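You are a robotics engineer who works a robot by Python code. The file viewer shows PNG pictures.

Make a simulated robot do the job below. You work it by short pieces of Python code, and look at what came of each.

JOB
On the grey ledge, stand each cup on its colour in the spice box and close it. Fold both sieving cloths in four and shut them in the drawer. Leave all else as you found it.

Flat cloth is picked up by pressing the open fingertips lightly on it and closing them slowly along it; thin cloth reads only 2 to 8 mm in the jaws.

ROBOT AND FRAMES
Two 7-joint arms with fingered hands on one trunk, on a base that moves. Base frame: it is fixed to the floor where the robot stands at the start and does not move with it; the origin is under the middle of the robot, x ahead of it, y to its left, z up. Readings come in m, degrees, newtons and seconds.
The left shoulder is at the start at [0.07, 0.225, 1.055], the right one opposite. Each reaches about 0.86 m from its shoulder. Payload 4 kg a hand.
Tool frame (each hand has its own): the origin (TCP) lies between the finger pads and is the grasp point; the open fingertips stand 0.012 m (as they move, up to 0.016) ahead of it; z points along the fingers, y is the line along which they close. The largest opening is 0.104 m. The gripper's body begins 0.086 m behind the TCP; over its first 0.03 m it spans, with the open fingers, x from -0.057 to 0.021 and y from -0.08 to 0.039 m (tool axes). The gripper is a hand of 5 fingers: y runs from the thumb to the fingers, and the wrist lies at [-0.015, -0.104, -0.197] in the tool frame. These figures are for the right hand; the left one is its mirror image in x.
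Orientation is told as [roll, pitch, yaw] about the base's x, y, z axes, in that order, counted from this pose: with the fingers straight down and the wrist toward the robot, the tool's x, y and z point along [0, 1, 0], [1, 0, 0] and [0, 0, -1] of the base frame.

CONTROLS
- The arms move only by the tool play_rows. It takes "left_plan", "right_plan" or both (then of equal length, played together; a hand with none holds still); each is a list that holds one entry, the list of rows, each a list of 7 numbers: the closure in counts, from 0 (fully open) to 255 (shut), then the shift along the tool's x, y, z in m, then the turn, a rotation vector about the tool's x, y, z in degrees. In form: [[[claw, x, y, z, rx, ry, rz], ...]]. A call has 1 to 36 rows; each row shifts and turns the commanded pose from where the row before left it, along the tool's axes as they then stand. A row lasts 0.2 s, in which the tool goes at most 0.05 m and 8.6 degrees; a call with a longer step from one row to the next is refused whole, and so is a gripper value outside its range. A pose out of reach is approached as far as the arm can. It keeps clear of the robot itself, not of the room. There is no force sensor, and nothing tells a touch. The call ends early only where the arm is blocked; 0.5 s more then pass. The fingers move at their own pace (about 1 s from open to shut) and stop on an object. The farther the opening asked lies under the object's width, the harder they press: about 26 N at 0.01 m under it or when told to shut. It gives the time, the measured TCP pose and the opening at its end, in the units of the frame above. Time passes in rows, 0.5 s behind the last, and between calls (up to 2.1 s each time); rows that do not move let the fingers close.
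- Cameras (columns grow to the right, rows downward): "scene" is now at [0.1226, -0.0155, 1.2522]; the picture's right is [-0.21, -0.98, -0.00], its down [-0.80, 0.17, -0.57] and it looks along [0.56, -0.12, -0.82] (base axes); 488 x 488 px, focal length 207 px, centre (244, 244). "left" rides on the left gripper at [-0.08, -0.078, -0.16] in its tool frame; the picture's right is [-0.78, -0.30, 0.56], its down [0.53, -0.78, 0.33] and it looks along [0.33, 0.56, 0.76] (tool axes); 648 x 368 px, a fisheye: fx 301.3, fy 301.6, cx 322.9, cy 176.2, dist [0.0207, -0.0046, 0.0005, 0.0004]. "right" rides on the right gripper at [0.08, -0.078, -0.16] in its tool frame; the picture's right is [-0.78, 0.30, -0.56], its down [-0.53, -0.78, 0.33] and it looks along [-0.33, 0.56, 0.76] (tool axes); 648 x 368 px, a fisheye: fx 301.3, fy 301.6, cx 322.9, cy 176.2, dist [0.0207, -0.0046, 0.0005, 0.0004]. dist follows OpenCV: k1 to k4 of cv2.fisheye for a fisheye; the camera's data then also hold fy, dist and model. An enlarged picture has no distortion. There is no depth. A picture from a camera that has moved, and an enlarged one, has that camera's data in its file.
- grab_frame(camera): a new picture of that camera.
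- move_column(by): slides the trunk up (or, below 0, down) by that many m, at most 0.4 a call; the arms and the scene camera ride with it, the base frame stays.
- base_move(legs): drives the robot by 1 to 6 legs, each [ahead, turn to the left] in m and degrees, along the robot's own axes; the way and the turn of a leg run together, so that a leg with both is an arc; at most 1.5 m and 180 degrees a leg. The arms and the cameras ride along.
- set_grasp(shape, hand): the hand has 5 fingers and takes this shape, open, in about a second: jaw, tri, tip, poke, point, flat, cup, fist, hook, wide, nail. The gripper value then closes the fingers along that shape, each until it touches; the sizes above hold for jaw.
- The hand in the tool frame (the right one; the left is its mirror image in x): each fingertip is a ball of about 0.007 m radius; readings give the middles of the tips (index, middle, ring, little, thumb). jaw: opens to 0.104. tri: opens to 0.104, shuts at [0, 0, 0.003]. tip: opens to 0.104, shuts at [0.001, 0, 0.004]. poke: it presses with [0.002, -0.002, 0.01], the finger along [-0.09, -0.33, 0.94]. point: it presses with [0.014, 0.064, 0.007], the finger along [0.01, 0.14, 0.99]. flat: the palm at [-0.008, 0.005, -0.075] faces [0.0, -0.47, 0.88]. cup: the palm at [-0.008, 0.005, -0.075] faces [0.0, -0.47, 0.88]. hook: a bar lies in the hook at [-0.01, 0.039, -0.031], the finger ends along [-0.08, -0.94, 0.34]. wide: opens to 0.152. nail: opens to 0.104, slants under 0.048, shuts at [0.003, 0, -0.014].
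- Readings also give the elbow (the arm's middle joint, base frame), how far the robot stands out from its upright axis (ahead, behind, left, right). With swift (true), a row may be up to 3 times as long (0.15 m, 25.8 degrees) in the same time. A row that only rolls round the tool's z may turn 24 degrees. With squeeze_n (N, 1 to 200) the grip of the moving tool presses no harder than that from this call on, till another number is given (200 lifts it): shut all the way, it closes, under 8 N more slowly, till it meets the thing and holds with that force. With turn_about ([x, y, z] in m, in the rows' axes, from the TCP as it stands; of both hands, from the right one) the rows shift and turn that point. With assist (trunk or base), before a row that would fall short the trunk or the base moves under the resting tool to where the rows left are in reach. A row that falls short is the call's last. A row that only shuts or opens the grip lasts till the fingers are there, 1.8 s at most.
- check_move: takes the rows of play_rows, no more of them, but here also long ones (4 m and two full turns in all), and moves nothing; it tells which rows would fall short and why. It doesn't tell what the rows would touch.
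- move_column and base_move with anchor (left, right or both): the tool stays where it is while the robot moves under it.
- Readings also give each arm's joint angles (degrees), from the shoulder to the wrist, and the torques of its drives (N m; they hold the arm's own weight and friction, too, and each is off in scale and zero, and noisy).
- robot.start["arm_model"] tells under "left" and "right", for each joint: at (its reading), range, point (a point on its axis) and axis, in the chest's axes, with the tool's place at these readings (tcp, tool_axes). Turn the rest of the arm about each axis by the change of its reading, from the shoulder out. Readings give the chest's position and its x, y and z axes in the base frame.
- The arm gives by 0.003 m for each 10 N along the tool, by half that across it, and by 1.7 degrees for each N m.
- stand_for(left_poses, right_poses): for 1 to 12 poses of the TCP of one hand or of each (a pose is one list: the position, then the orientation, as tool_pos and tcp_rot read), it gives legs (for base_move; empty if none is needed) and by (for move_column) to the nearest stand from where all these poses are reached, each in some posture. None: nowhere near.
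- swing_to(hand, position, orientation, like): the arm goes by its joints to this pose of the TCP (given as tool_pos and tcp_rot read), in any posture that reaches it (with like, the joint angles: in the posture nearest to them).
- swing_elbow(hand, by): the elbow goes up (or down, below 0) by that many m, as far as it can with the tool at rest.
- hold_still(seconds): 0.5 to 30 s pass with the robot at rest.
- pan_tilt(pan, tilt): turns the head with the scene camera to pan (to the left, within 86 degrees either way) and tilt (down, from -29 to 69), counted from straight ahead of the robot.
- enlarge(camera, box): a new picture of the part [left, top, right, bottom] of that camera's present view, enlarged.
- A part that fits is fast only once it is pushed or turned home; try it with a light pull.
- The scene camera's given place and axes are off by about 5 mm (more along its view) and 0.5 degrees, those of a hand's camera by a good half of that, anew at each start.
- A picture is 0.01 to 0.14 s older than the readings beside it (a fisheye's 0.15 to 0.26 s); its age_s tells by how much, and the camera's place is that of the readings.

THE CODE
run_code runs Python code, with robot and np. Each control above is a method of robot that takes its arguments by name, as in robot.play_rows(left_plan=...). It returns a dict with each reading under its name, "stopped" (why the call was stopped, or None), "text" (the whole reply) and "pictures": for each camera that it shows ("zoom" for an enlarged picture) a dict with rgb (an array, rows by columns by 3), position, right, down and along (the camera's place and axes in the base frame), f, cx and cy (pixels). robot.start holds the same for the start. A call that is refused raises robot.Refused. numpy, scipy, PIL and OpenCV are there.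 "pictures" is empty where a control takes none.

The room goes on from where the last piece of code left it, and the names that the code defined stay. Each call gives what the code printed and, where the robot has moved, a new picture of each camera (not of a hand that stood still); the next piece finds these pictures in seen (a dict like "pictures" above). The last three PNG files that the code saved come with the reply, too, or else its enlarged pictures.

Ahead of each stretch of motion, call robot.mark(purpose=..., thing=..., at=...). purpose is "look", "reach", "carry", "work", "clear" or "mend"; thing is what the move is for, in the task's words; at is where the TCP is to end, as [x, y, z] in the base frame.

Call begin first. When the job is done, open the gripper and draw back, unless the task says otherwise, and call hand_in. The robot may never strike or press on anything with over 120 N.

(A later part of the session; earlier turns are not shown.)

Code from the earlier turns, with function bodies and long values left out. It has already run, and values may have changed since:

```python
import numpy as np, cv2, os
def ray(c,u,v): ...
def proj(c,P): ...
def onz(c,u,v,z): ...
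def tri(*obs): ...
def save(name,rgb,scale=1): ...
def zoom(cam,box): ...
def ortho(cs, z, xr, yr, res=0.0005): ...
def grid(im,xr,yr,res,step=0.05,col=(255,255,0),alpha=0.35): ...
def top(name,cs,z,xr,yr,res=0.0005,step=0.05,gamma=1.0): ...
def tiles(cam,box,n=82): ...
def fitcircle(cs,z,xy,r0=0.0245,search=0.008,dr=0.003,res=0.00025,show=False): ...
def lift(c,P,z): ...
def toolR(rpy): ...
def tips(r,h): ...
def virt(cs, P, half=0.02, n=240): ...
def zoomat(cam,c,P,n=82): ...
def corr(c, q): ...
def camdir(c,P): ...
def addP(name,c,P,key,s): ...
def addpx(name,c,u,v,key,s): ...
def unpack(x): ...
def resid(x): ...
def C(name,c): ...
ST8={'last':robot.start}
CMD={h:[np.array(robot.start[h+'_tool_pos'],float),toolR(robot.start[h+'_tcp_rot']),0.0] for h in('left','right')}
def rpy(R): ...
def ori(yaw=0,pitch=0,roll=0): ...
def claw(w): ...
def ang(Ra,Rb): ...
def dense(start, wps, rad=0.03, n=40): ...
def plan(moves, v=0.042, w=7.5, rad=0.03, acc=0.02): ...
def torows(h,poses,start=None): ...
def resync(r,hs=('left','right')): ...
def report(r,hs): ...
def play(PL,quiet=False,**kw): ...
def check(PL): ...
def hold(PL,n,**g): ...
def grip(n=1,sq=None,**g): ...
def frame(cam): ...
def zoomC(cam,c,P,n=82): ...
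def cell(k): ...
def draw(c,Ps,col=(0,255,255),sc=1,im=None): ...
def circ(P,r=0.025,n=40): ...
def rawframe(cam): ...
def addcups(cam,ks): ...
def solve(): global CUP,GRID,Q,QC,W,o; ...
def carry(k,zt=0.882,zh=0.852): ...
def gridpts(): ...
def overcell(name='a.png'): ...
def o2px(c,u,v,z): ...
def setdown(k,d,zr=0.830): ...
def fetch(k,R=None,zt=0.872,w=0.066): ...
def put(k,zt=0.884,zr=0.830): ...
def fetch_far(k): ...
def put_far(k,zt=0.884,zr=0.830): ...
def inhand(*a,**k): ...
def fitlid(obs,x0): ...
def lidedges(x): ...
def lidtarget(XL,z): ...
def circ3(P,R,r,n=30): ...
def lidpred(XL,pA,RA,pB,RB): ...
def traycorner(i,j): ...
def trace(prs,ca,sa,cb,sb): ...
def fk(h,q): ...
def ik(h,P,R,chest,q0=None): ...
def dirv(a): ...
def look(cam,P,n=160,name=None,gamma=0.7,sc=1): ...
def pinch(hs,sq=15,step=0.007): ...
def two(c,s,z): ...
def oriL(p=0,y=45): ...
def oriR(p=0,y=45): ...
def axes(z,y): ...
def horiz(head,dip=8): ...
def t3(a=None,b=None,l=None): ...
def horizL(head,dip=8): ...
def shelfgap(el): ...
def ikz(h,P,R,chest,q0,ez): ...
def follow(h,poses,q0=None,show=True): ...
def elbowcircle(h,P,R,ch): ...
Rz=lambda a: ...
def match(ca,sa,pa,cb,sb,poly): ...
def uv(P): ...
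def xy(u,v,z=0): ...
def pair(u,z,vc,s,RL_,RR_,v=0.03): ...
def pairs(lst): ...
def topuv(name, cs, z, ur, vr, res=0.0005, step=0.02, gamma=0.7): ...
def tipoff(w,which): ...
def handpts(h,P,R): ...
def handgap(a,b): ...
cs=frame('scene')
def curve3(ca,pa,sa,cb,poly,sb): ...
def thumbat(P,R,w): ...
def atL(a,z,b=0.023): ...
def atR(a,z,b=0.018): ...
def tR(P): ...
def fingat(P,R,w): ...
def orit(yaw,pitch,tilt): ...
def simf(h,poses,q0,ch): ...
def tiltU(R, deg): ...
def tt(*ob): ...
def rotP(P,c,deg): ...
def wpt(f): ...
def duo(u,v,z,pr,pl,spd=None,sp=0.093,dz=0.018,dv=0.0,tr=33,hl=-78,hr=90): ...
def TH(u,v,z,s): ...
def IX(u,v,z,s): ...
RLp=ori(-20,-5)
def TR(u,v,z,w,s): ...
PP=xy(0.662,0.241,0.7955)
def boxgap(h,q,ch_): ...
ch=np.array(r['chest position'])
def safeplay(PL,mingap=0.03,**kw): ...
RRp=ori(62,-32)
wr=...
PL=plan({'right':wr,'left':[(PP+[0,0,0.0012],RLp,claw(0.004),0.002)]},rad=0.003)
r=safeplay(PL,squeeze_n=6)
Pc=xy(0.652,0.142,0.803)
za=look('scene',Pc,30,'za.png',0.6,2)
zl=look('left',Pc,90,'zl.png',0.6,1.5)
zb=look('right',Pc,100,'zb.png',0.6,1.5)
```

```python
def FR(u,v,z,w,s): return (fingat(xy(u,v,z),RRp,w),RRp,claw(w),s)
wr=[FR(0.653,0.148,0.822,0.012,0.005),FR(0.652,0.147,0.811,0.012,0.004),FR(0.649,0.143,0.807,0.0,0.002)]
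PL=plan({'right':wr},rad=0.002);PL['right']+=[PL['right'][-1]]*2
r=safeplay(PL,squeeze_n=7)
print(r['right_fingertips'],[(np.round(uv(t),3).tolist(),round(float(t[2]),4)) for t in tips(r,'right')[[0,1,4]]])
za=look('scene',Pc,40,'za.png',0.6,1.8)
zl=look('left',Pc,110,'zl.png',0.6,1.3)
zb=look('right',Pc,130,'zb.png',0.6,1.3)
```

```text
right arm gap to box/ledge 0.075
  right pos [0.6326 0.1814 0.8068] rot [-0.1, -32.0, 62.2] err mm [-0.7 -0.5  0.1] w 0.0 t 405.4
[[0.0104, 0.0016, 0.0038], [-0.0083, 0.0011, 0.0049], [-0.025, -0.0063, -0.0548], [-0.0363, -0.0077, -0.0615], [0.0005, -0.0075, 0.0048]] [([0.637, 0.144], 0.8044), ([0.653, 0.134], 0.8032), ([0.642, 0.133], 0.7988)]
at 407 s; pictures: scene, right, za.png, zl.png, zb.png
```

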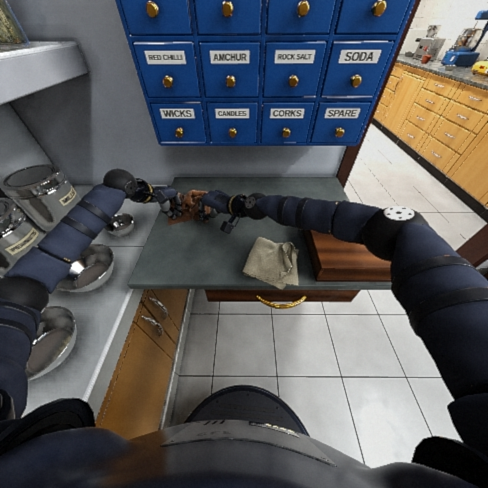

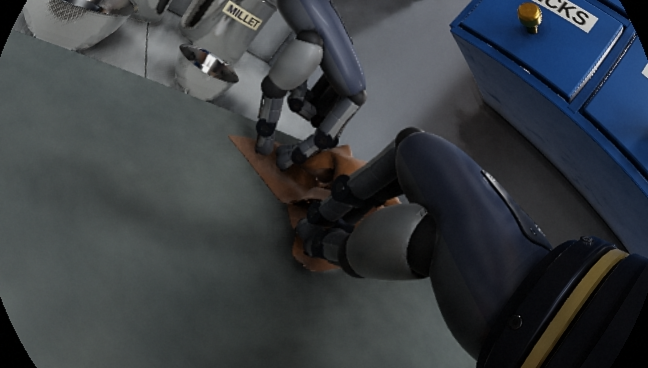

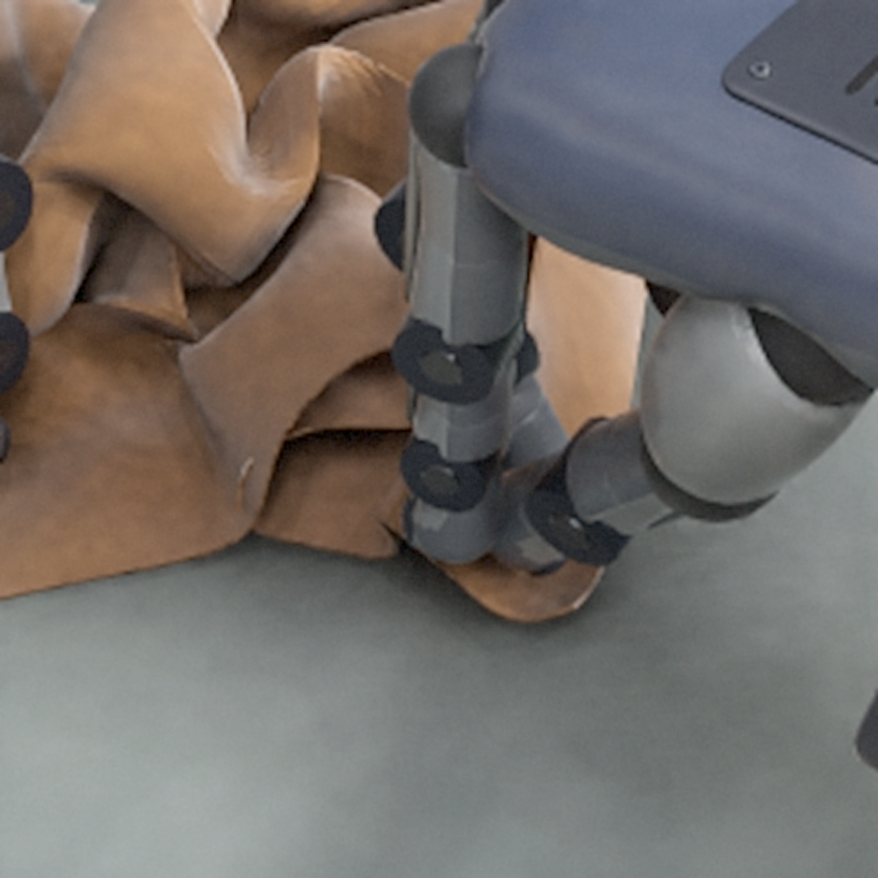

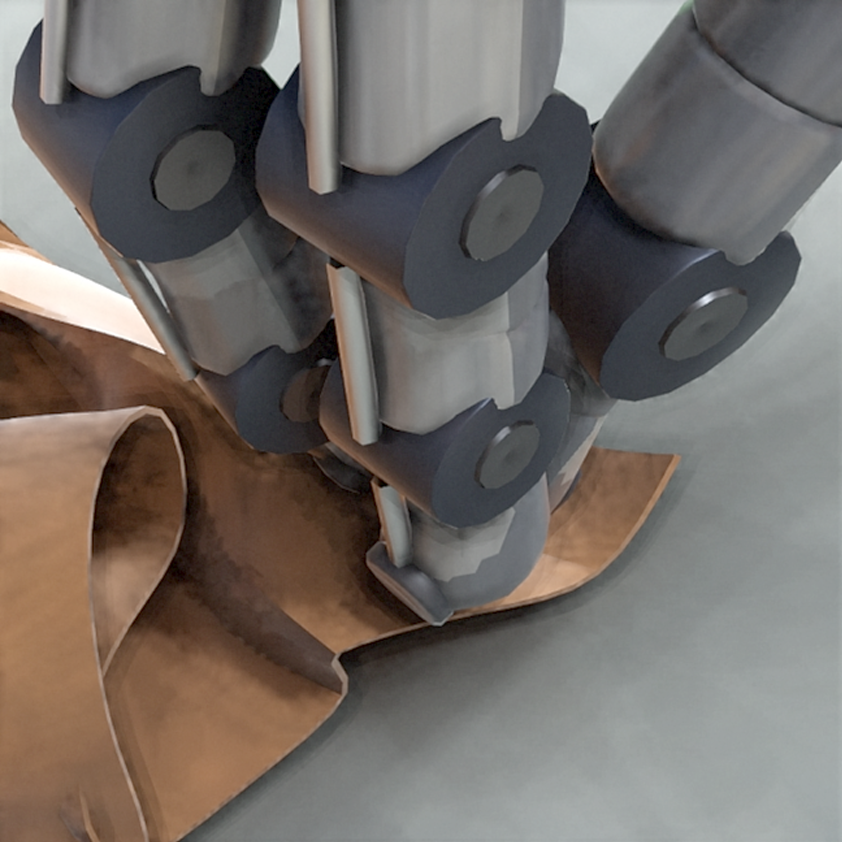

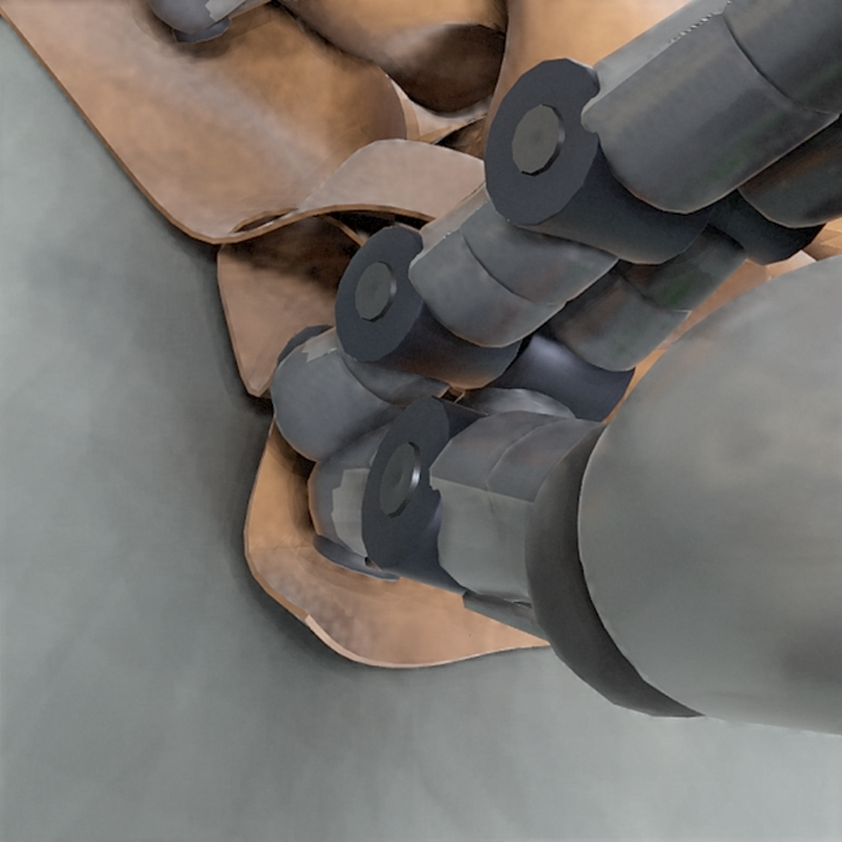

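```python
T=tt((za,(581,604),1.8),(zl,(680,455),1.3),(zb,(308,620),1.3))
for p in [(350,660),(420,667),(480,655),(548,645),(246,540),(262,440)]: print(p,np.round(uv(onz(zb,p[0]/1.3,p[1]/1.3,0.789)),4))
zz=look('scene',xy(0.65,0.2,0.79),80,'za.png',0.6,1.8);topuv('top.png',[zz],0.787,(0.58,0.76),(0.08,0.32),res=0.00025)
```

```text
[0.6303 0.1242] 0.7934 [0.0009, 0.0005, 0.0011]
(350, 660) [0.6411 0.1229]
(420, 667) [0.6514 0.1217]
(480, 655) [0.6625 0.1227]
(548, 645) [0.676  0.1235]
(246, 540) [0.6341 0.1375]
(262, 440) [0.644 0.151]
at 410 s; pictures: za.png, top.png
```

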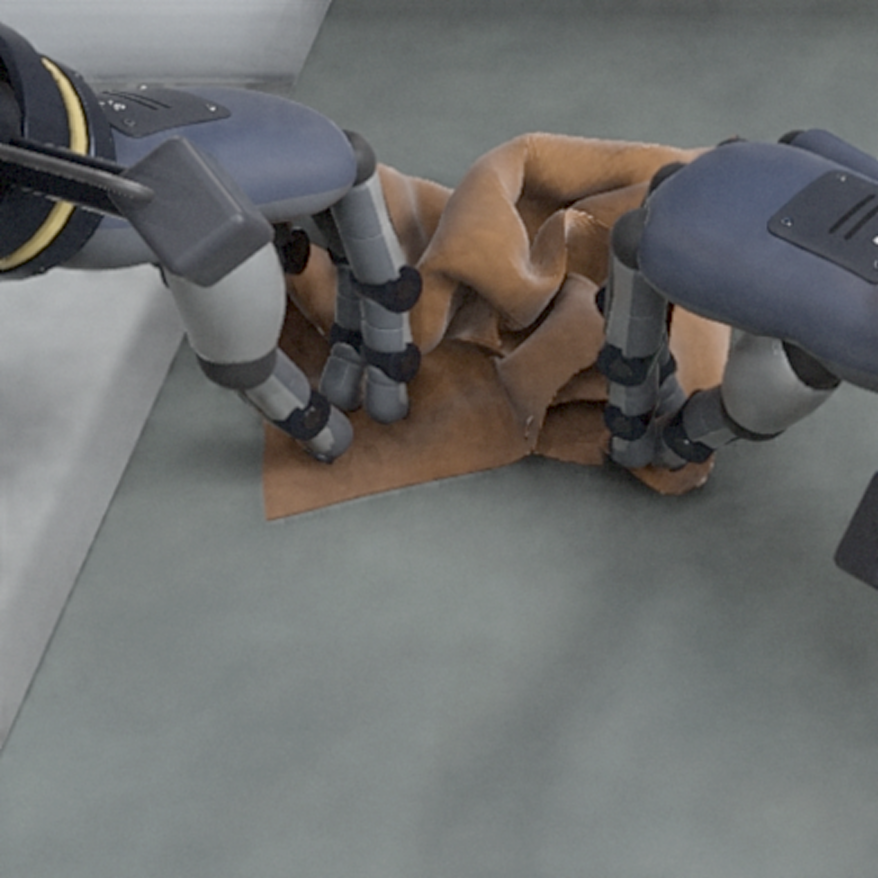

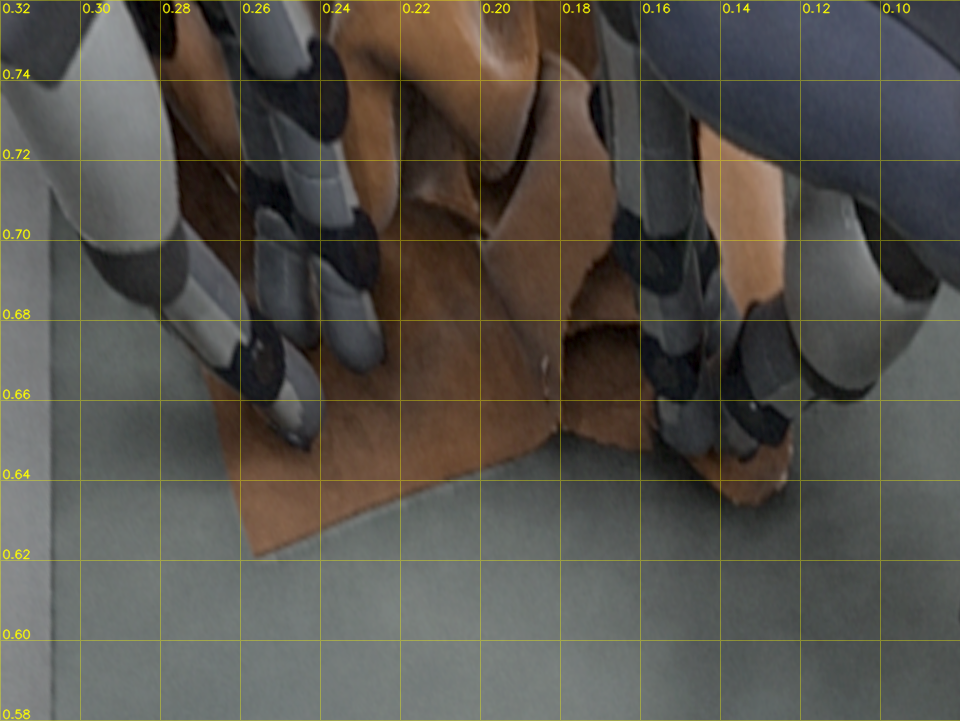

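```python
RRd=tiltU(ori(52,-12),28);wd=0.004
def idx(P,R,w): return P-R@np.array([0.009,w/2+0.007,0.004])
for nm,o_ in (('thumb',tipoff(wd,'thumb')),('index',np.array([0.009,wd/2+0.007,0.004])),('middle',np.array([-0.009,wd/2+0.007,0.004]))): print(nm,np.round(RRd@o_,4))
robot.mark(purpose='reach',thing='brown sieving cloth',at=list(map(float,idx(xy(0.663,0.135,0.792),RRd,wd))))
wr=[(CMD['right'][0]+[0.004,0,0.012],tiltU(ori(60,-27),6),claw(wd),0.012),(idx(xy(0.662,0.134,0.818),RRd,wd),RRd,claw(wd),None),(idx(xy(0.664,0.134,0.7925),RRd,wd),RRd,claw(wd),0.007)]
PL=plan({'right':wr},rad=0.005,w=6);print(len(PL['right']),min(handgap(CMD['left'],b) for b in PL['right']))
o=simf('right',PL['right'],r['right_joint angles'],ch);print(np.round([q for q,e in o][::2]))
```

```text
thumb [-0.0041 -0.0073 -0.0043]
index [ 0.0016  0.0119 -0.0057]
middle [0.0131 0.0008 0.0025]
15 0.024014524354188174
[[  86.    4. -110.   62.  141.   -4.  -47.]
 [  93.    1. -119.   64.  145.    1.  -42.]
 [  98.   -2. -127.   65.  150.    4.  -39.]
 [ 108.  -12. -143.   67.  160.    9.  -32.]
 [ 111.  -15. -147.   65.  164.    6.  -34.]
 [ 110.  -15. -147.   63.  164.    3.  -38.]
 [ 109.  -14. -147.   62.  164.    4.  -39.]
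 [ 106.  -14. -147.   61.  164.    6.  -41.]]
at 410 s; pictures: none, as the robot has not moved
```

```python
print(r['right_elbow'],r['right_joint angles'])
q=np.array(r['right_joint angles'])
for ez in (0.99,0.975,0.96,0.95): q,e,el=ikz('right',CMD['right'][0],CMD['right'][1],ch,q,ez)
print(np.round(q),boxgap('right',q,ch))
o=simf('right',PL['right'],q,ch);print(np.round([q_ for q_,e in o][::3]),np.round([boxgap('right',q_,ch) for q_,e in o],3))
```

```text
[0.379, -0.235, 1.009] [83.5, 5.1, -105.2, 61.8, 139.3, -6.0, -49.2]
[ 71.   6. -83.  62.  92. -18. -22.] 0.03928787042889105
[[ 73.   6. -86.  62.  87. -17. -15.]
 [ 75.   5. -86.  65.  68. -21.   4.]
 [ 76.   3. -84.  67.  49. -31.  18.]
 [ 79.  -3. -88.  66.  35. -48.  28.]
 [ 79.  -5. -89.  63.  32. -51.  29.]] [0.047 0.053 0.057 0.059 0.062 0.064 0.068 0.074 0.081 0.089 0.093 0.092 0.088 0.085 0.081]
at 410 s; pictures: none, as the robot has not moved
```

```python
r=robot.swing_elbow(hand='right',by=-0.055);ST8['last']=r;print(r['stopped'],r['right_elbow'],r['right_joint angles'])
r=safeplay(PL)
print(r['right_joint angles'],r['right_elbow'],[(np.round(uv(t),3).tolist(),round(float(t[2]),4)) for t in tips(r,'right')[[0,1,4]]])
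zP=CMD['left'][0][2];print(zP)
robot.mark(purpose='carry',thing='brown sieving cloth',at=list(map(float,xy(0.398,0.275,zP))))
PL=plan({'right':[(idx(xy(0.625,0.075,0.7925),RRd,wd),RRd,None,0.016),(idx(xy(0.575,0.052,0.7925),RRd,wd),RRd,None,0.016)],'left':[(xy(0.635,0.258,zP),ori(-14,-5),None,0.016),(xy(0.578,0.264,zP),ori(-10,-5),None,0.016)]},rad=0.02)
r=safeplay(PL)
za=look('scene',xy(0.60,0.16,0.79),130,'za.png',0.6,2)
```

```text
None [0.367, -0.24, 0.956] [72.8, 6.0, -85.6, 61.7, 94.8, -16.4, -22.6]
right arm gap to box/ledge 0.052
  right pos [0.6495 0.1695 0.7992] rot [-27.9, -12.1, 52.0] err mm [-1.6  0.3  1. ] w 0.005 t 416.9
[79.1, -5.8, -92.1, 62.3, 32.1, -49.2, 31.2] [0.371, -0.172, 0.99] [([0.663, 0.133], 0.7942), ([0.673, 0.122], 0.8012), ([0.655, 0.115], 0.7943)]
0.7967
right arm gap to box/ledge 0.074
elbow gap predicted 0.169, worst posture 0.056, end elbow [0.18 0.49 0.91] [ 38.  57. -35. 107.  50. -66.  26.]
  right pos [0.5667 0.0808 0.7998] rot [-27.9, -12.2, 52.1] err mm [-1.5 -0.2  1.6] w 0.0043 t 419.2
  left pos [0.5576 0.3037 0.7984] rot [-0.3, -5.2, -9.8] err mm [-0.  -0.9  1.7] w 0.0033 t 419.2
  left elbow [0.181, 0.495, 0.912] gap 0.170
at 419 s; pictures: scene, right, left, za.png
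```

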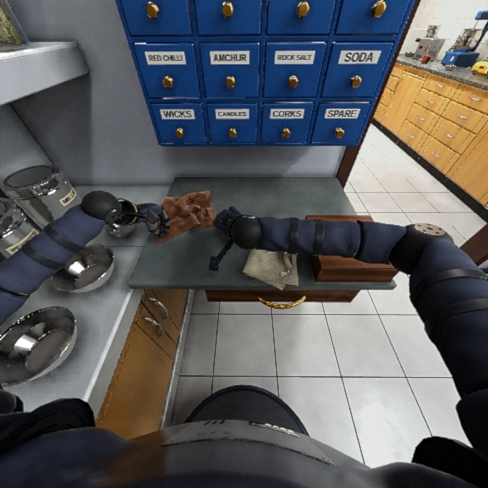

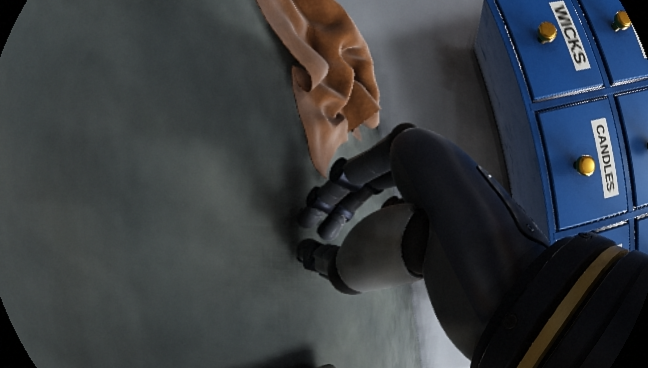

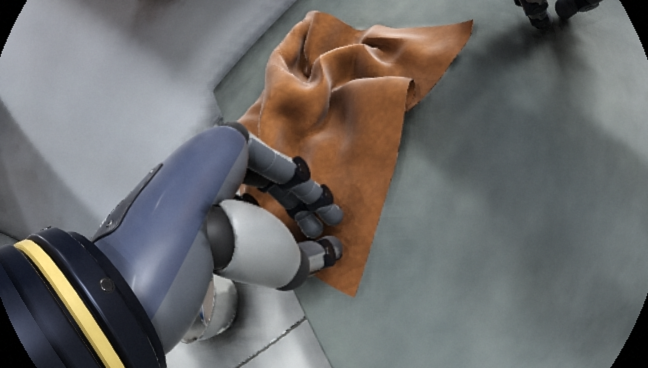

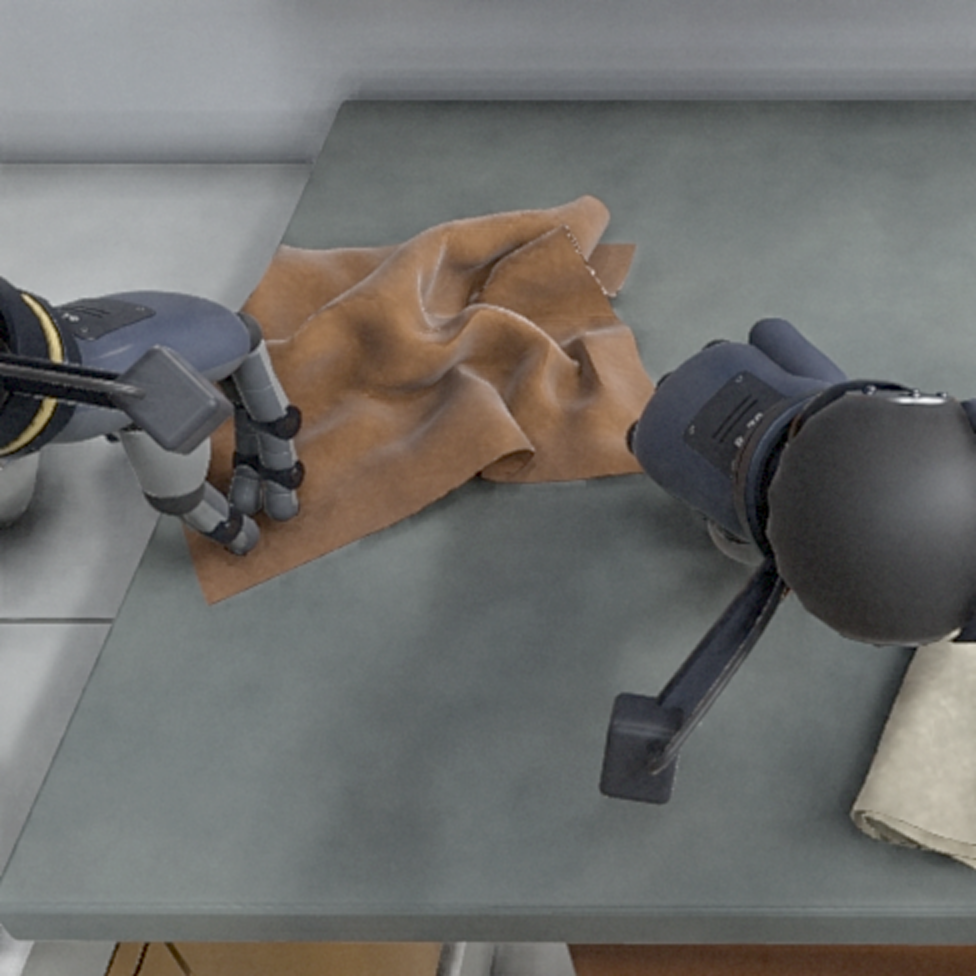

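```python
Pc=xy(0.63,0.11,0.79)
zl=look('left',Pc,150,'zl.png',0.6,1.3)
zb=look('right',Pc,190,'zb.png',0.6,1.3)
topuv('top.png',[za],0.787,(0.50,0.82),(0.0,0.34),res=0.0004)
```

```text
at 419 s; pictures: zl.png, zb.png, top.png
```

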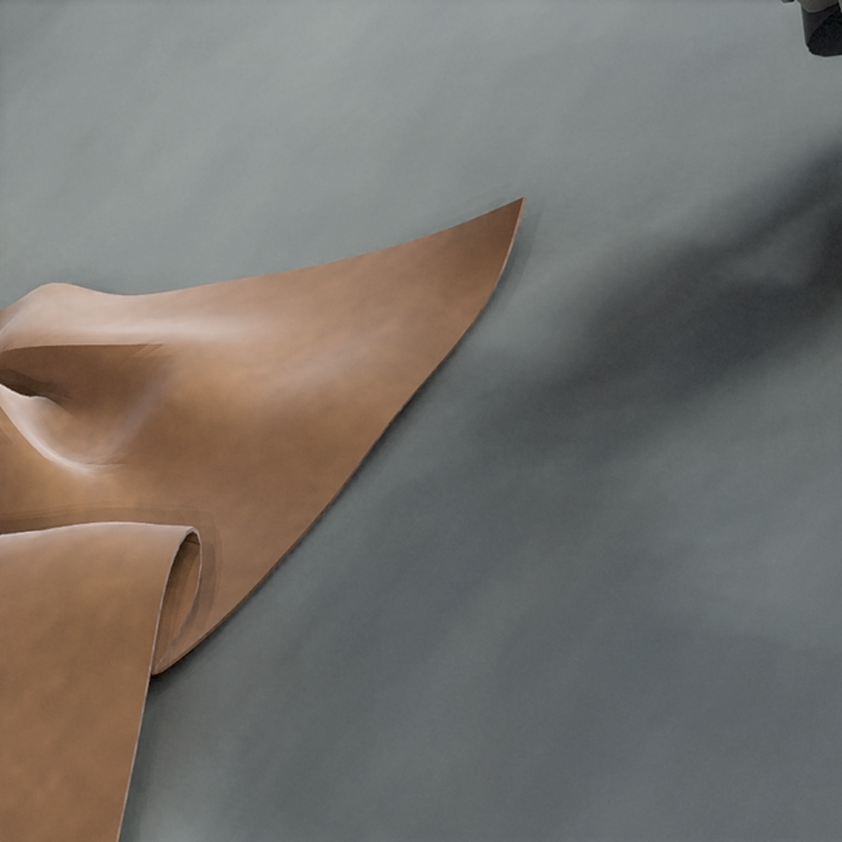

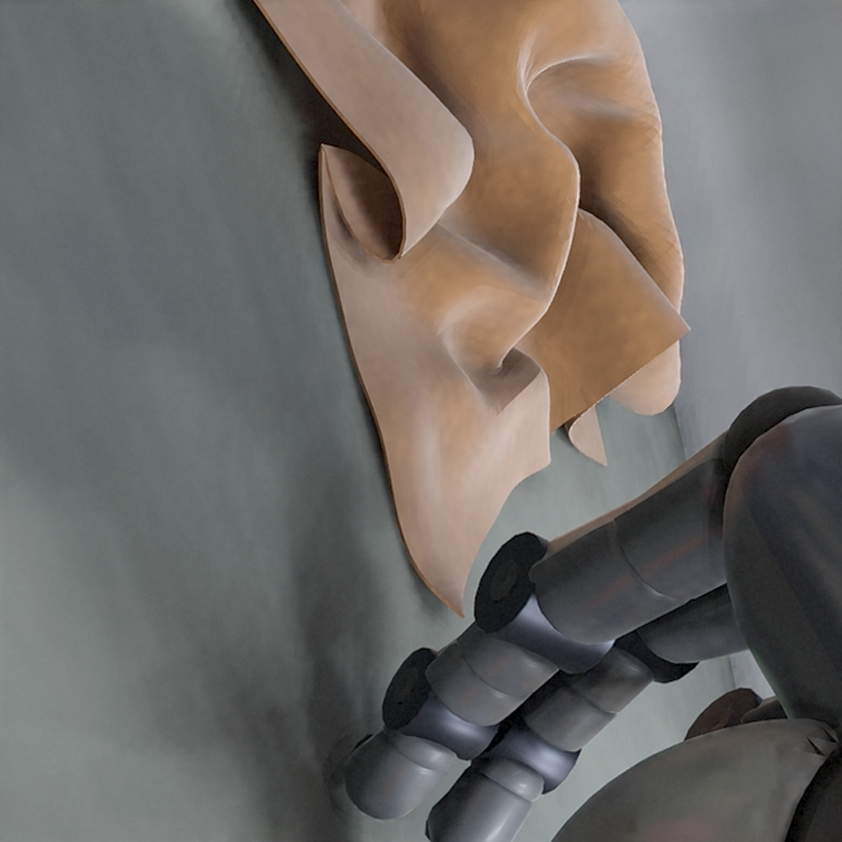

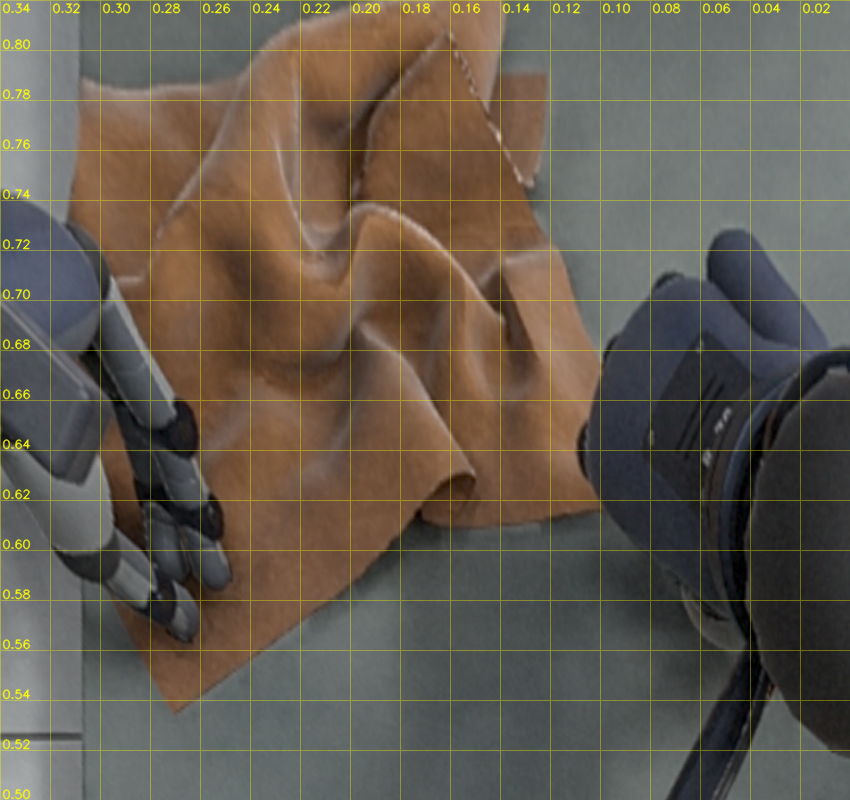

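```python
T=tt((zl,(524,197),1.3),(zb,(463,616),1.3))
for p in [(420,237),(300,268),(140,294),(470,330),(400,412),(300,540)]: print(p,np.round(uv(onz(zl,p[0]/1.3,p[1]/1.3,0.788)),4))
RRd=tiltU(ori(48,-5),5)
for nm,o_ in (('thumb',tipoff(wd,'thumb')),('index',np.array([0.009,wd/2+0.007,0.004])),('middle',np.array([-0.009,wd/2+0.007,0.004]))): print(nm,np.round(uv(xy(0.640,0.114,0)+RRd@o_),4),round((RRd@o_)[2],4))
```

```text
[0.6211 0.0758] 0.794 [0.0002, 0.0002]
(420, 237) [0.6386 0.0815]
(300, 268) [0.6561 0.093 ]
(140, 294) [0.687 0.108]
(470, 330) [0.6145 0.0949]
(400, 412) [0.6125 0.1116]
(300, 540) [0.6078 0.1374]
thumb [0.6339 0.1078] -0.0036
index [0.6408 0.1267] -0.004
middle [0.6531 0.1137] -0.0024
at 419 s; pictures: none, as the robot has not moved
```

```python
P=CMD['right'][0];PQ=xy(0.640,0.112,0.7965)
robot.mark(purpose='mend',thing='brown sieving cloth',at=list(map(float,PQ)))
wr=[(P+[0.006,0.006,0.016],tiltU(ori(51,-10),20),None,None),(PQ+[-0.004,-0.004,0.02],RRd,None,None),(PQ,RRd,None,0.007)]
r=safeplay(plan({'right':wr},rad=0.008))
print(r['right_joint angles'],[(np.round(uv(t),3).tolist(),round(float(t[2]),4)) for t in tips(r,'right')[[0,1,4]]])
robot.mark(purpose='carry',thing='brown sieving cloth',at=list(map(float,xy(0.398,0.275,zP))))
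PL=plan({'right':[(xy(0.60,0.075,0.7965),tiltU(ori(42,-5),4),None,0.016),(xy(0.53,0.058,0.7965),tiltU(ori(36,-5),3),None,0.016)],'left':[(xy(0.57,0.266,zP),ori(-13,-5),None,0.016),(xy(0.532,0.266,zP),ori(-18,-5),None,0.016)]},rad=0.02)
r=safeplay(PL)
za=look('scene',xy(0.58,0.16,0.79),130,'za.png',0.6,2)
```

```text
right arm gap to box/ledge 0.082
  right pos [0.6289 0.1575 0.7983] rot [-5.3, -4.9, 48.1] err mm [-1.5  0.   1.8] w 0.0046 t 421.6
[79.0, -2.9, -83.8, 57.7, 61.4, -50.1, 16.0] [([0.64, 0.124], 0.7946), ([0.652, 0.112], 0.7954), ([0.632, 0.104], 0.7936)]
right arm gap to box/ledge 0.080
elbow gap predicted 0.145, worst posture 0.051, end elbow [0.14 0.52 0.93] [ 31.  65. -32. 115.  58. -60.  21.]
  right pos [0.5235 0.0953 0.7984] rot [-3.1, -5.1, 35.9] err mm [-1.  -0.4  1.9] w 0.0056 t 423.9
  left pos [0.512  0.3029 0.7986] rot [-0.1, -5.1, -18.0] err mm [ 0.4 -0.5  1.9] w 0.0033 t 423.9
  left elbow [0.143, 0.52, 0.935] gap 0.145
at 424 s; pictures: scene, right, left, za.png
```

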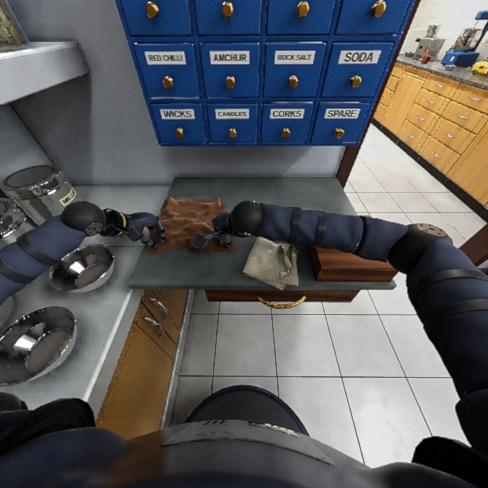

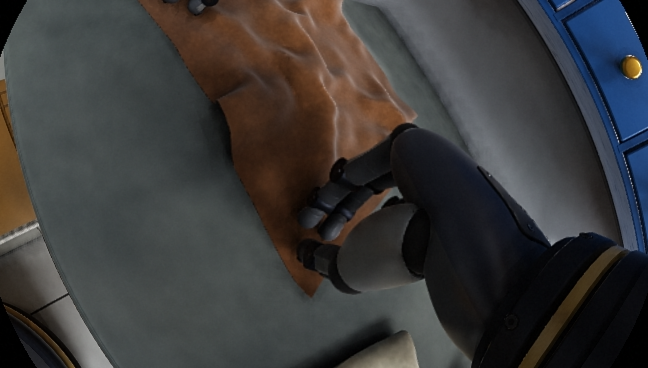

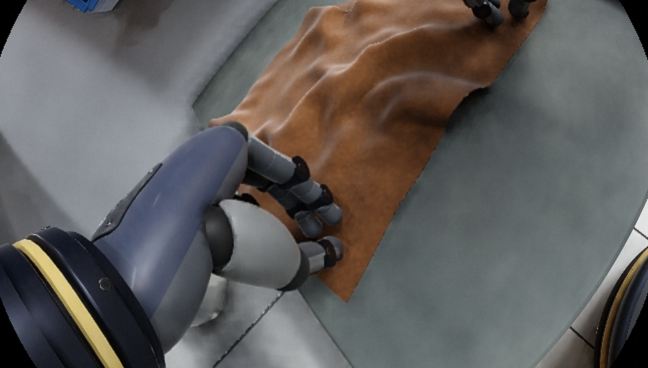

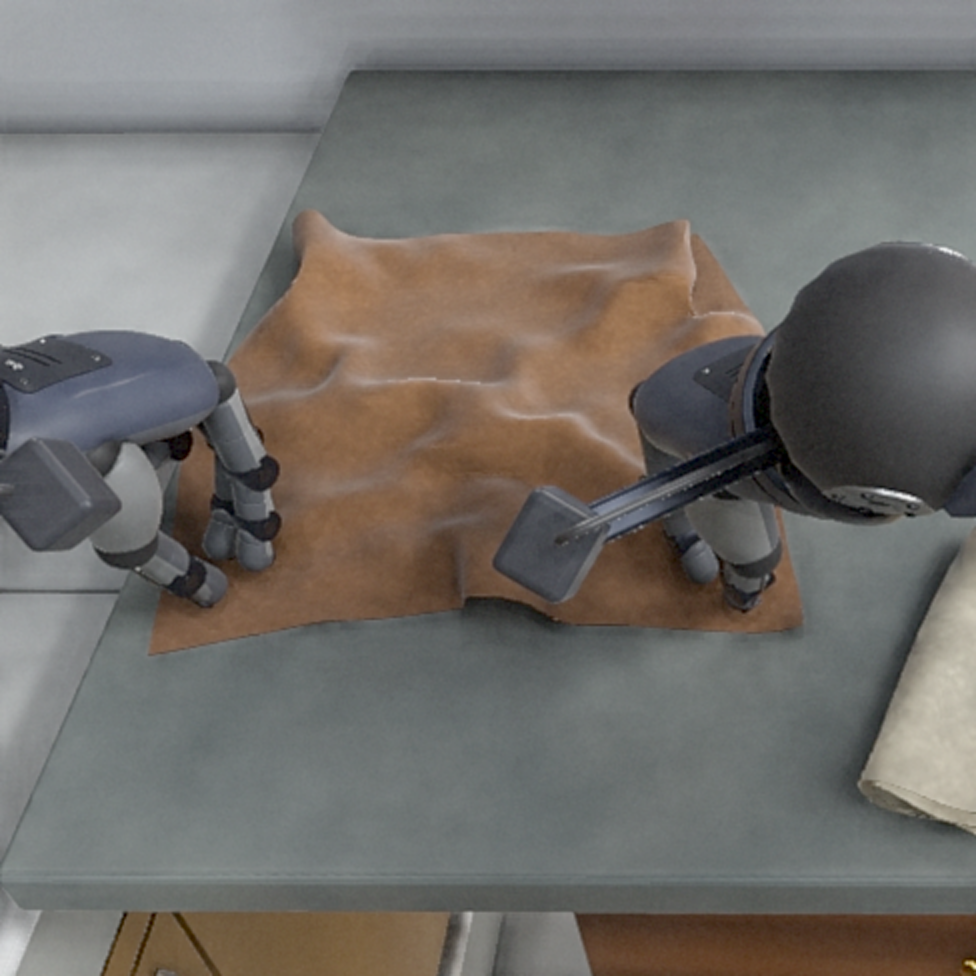

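```python
c2_=frame('scene')
save('a.png',255*(np.array(cs['rgb'])[170:380,0:170]/255.)**0.7,4)
save('b.png',255*(np.array(c2_['rgb'])[150:400,0:170]/255.)**0.7,4)
```

```text
at 424 s; pictures: a.png, b.png
```

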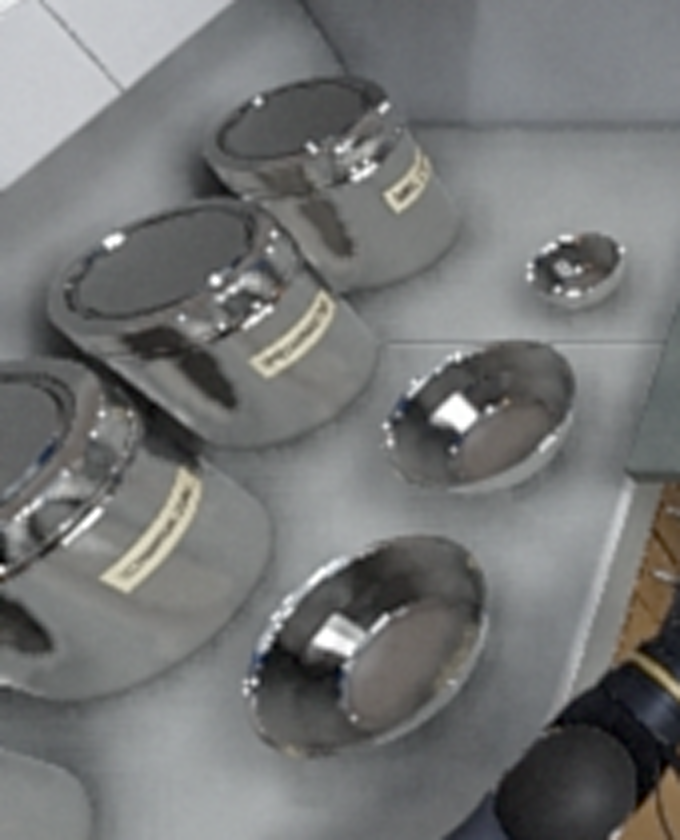

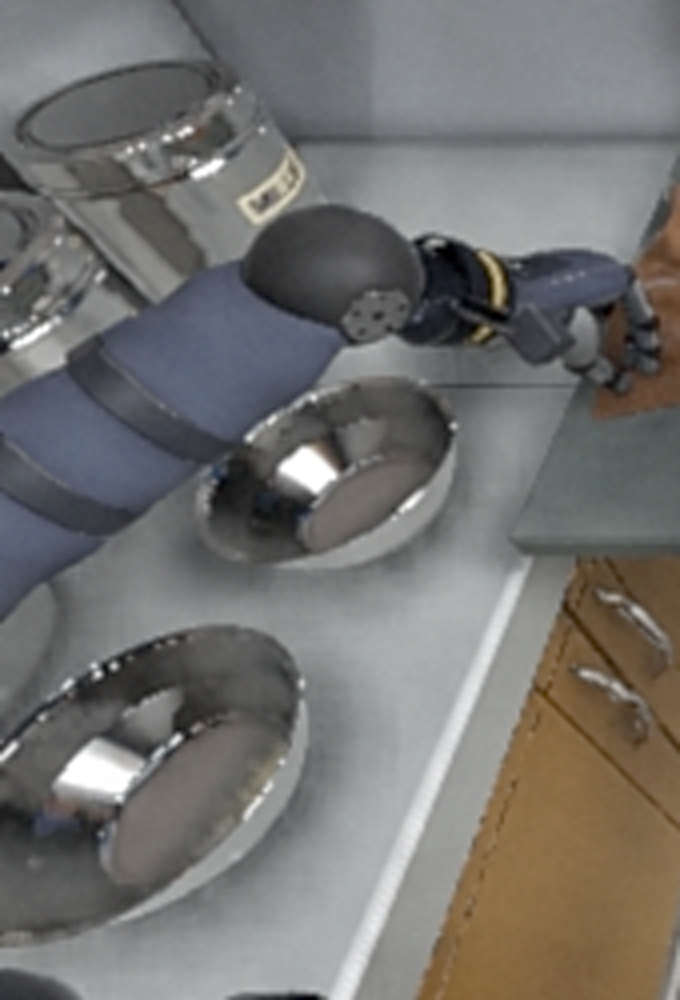

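```python
def ab(a,b):
    X,e=tri((cs,a[0]/4,170+a[1]/4),(c2_,b[0]/4,150+b[1]/4));print(np.round(X,3),e);return X
print('canister 1 top');K=ab((297,120),(122,110))
print('bowl 2 rim centre');ab((480,415),(330,470))
print('bowl 1 rim centre');ab((367,645),(140,785))
for p in [(160,260),(290,260),(140,420),(75,420)]: print(p,np.round(onz(cs,p[0]/4,170+p[1]/4,K[2]),3))
```

```text
canister 1 top
[0.665 0.748 0.911] [0.0016, 0.0016]
bowl 2 rim centre
[0.409 0.481 0.791] [0.0, 0.0]
bowl 1 rim centre
[0.212 0.482 0.768] [0.0026, 0.0026]
(160, 260) [0.467 0.739 0.911]
(290, 260) [0.475 0.628 0.911]
(140, 420) [0.312 0.633 0.911]
(75, 420) [0.308 0.68  0.911]
at 424 s; pictures: none, as the robot has not moved
```

```python
def leftobs(p):
    x,y,z=p;g=[]
    for cx,cy,rr,zt in ((0.409,0.481,0.085,0.795),(0.212,0.482,0.095,0.795),(0.62,0.45,0.06,0.77),(0.665,0.748,0.1,0.92),(0.467,0.739,0.11,0.94),(0.28,0.73,0.115,0.96),(0.06,0.72,0.12,0.96)):
        g.append(np.hypot(max(0,np.hypot(x-cx,y-cy)-rr),max(0,z-zt)))
    g.append(np.hypot(max(0,0.31+0.072*(x-0.1)-y),max(0,z-0.735)))
    return min(g)
def leftgap(q,ch_,P=None,R=None):
    p,S,pts=fk('left',q);pts=pts+ch_;g=9
    for a,b,ra,rb in ((pts[3],pts[5],0.058,0.045),(pts[1],pts[3],0.06,0.058)):
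        for t in np.linspace(0,1,10): g=min(g,leftobs(a+(b-a)*t)-(ra+(rb-ra)*t))
    A,ra=handpts('left',p+ch_,S)
    return min(g,min(leftobs(a)-r_ for a,r_ in zip(A[3:],ra[3:])))
_safe1=safeplay
def safeplay(PL,mingap=0.03,**kw):
    if 'left' in PL:
        ch_=np.array(ST8['last']['chest position']);o=follow('left',PL['left'],show=False);g=min(leftgap(q_,ch_) for q_,e in o);print('left arm gap to counter things %.3f'%g);assert g>0.015
    return _safe1(PL,mingap,**kw)
for dx in (0,-0.06,-0.12): print(leftgap(r['left_joint angles'],ch+[dx,0,0]))
PL=plan({'right':[(xy(0.528,0.048,0.7965),tiltU(ori(34,-5),3),None,0.01)],'left':[(xy(0.532,0.265,zP),ori(-20,-5),None,0.01)]})
r=safeplay(PL)
r=robot.base_move(legs=[[-0.12,0]]);ST8['last']=r;print(r['stopped'],r['robot x, y, heading'],r['chest position'],uv(r['left_tool_pos']),r['left_tool_pos'][2],uv(r['right_tool_pos']),r['right_tool_pos'][2])
zL0,zR0=CMD['left'][0][2],CMD['right'][0][2]
resync(r);ch=np.array(r['chest position'])
za=look('scene',xy(0.50,0.15,0.79),150,'za.png',0.6,2)
```

```text
0.038523768290722314
0.02322997714879698
0.025234999869107926
left arm gap to counter things 0.038
right arm gap to box/ledge 0.086
elbow gap predicted 0.145, worst posture 0.051, end elbow [0.14 0.52 0.94] [ 31.  65. -32. 114.  60. -60.  18.]
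  right pos [0.5212 0.0855 0.797 ] rot [-3.0, -5.1, 34.1] err mm [-2.  -0.1  0.5] w 0.0033 t 425.0
  left pos [0.5113 0.3021 0.7985] rot [-0.1, -5.1, -19.9] err mm [-0.4 -0.3  1.8] w 0.0033 t 425.0
  left elbow [0.143, 0.52, 0.936] gap 0.144
None [-0.1397, -0.0002, -0.0] [-0.1398, -0.0001, 1.0524] [0.4117 0.2728] 0.7978 [0.405  0.0566] 0.799
at 427 s; pictures: scene, right, left, za.png
```

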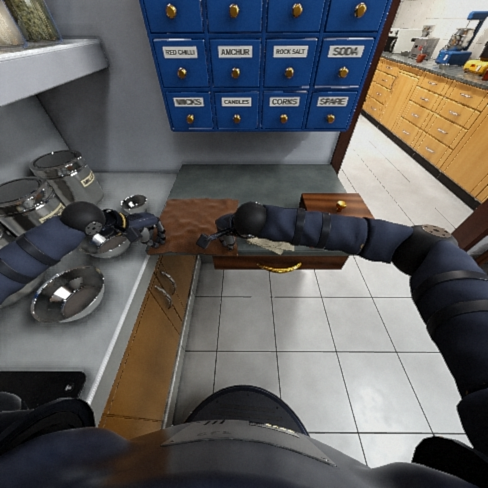

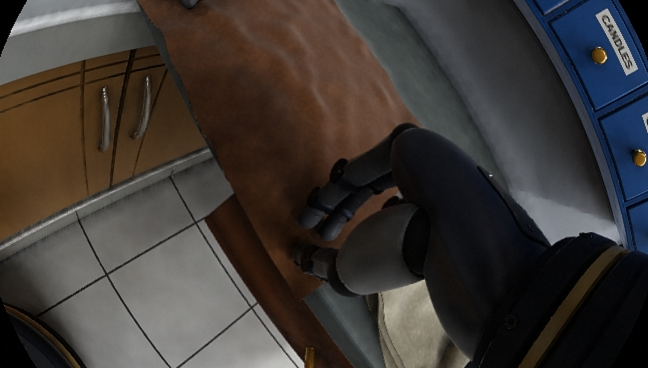

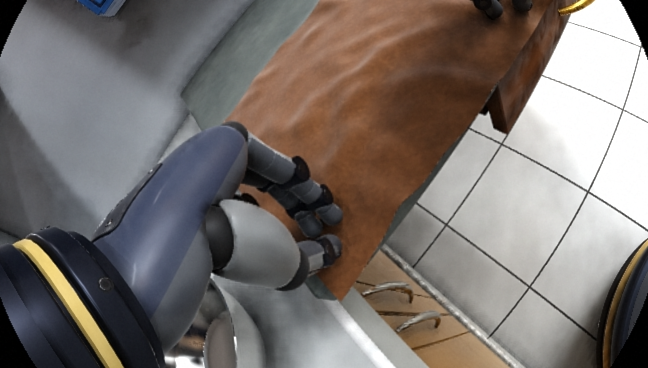

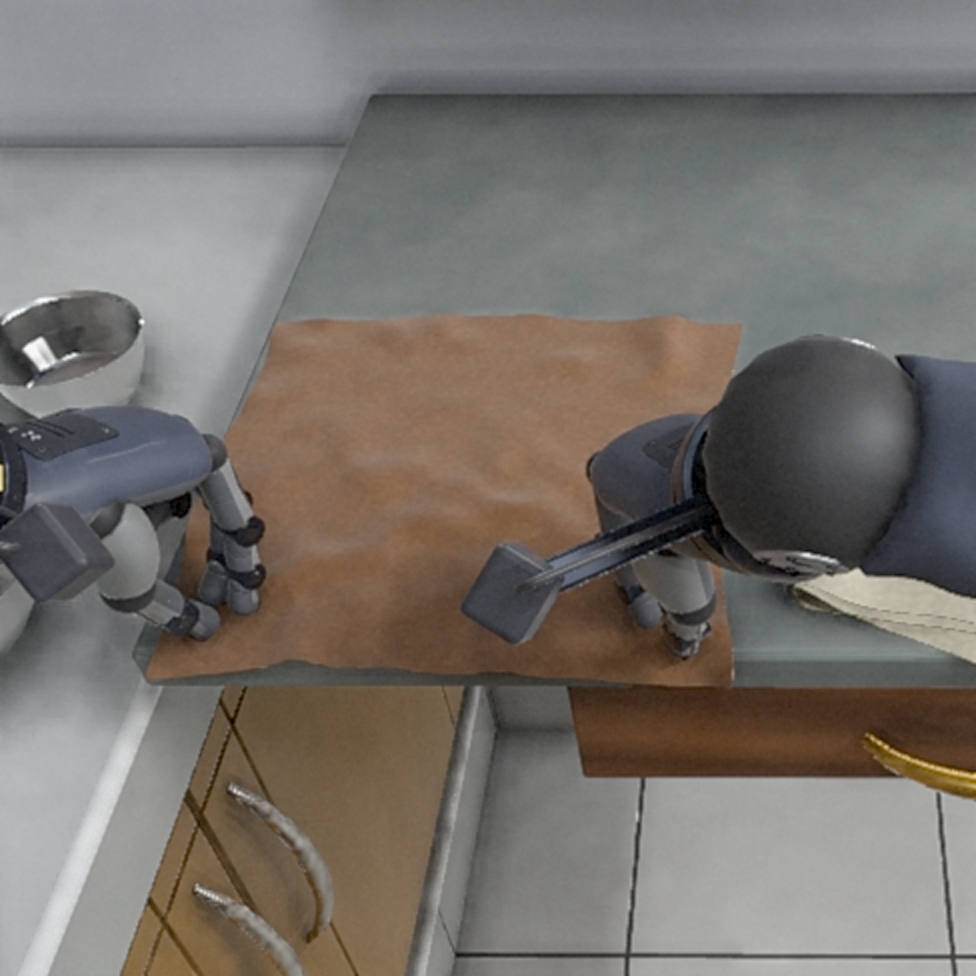

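```python
s=frame('scene');l=frame('left');rr=frame('right')
save('a.png',s['rgb'],2)
z=look('scene',xy(0.5,0.12,0.786),230,'b.png',0.7,2)
save('c.png',np.vstack([l['rgb'],rr['rgb']]),1.5)
print(ST8['last']['text'])
```

```text
clock: 426.9
left_tool_pos: [0.3911, 0.3015, 0.7978]
left_tcp_rot: [-0.1, -5.1, -19.9]
left_grip_width: 0.0046
left_shape: tri
left_fingertips: [[-0.0084, 0.0094, 0.004], [0.0086, 0.0084, 0.0044], [0.0246, -0.0073, -0.0543], [0.036, -0.0074, -0.0617], [0.0001, -0.009, 0.002]]
left_joint angles: [31.4, 65.3, -31.7, 114.2, 59.5, -59.8, 18.0]
left_joint torques: [9.66, 7.4, 7.52, 2.54, -0.29, 0.87, -0.04]
left_elbow: [0.023, 0.52, 0.935]
right_tool_pos: [0.3999, 0.0854, 0.799]
right_tcp_rot: [-3.0, -5.0, 34.1]
right_grip_width: 0.0046
right_shape: tri
right_fingertips: [[0.0078, 0.0082, 0.0033], [-0.0089, 0.0091, 0.0038], [-0.025, -0.0069, -0.0547], [-0.0359, -0.0085, -0.062], [0.0005, -0.0129, 0.0038]]
right_joint angles: [77.3, 15.1, -87.0, 98.8, 42.7, -67.3, 55.0]
right_joint torques: [15.16, -0.68, 6.06, -0.16, -0.81, 0.18, -0.06]
right_elbow: [0.247, -0.292, 0.982]
trunk travel left (down, up): [-0.547, 0.393]
robot x, y, heading: [-0.1397, -0.0002, -0.0]
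stands out: [0.59, 0.27, 0.6, 0.35]
chest position: [-0.1398, -0.0001, 1.0524]
chest axes: [[1.0, -0.0011, 0.001], [0.0011, 1.0, 0.0002], [-0.001, -0.0002, 1.0]]
head pan, tilt: [4.1, 48.0]
at 427 s; pictures: a.png, b.png, c.png
```

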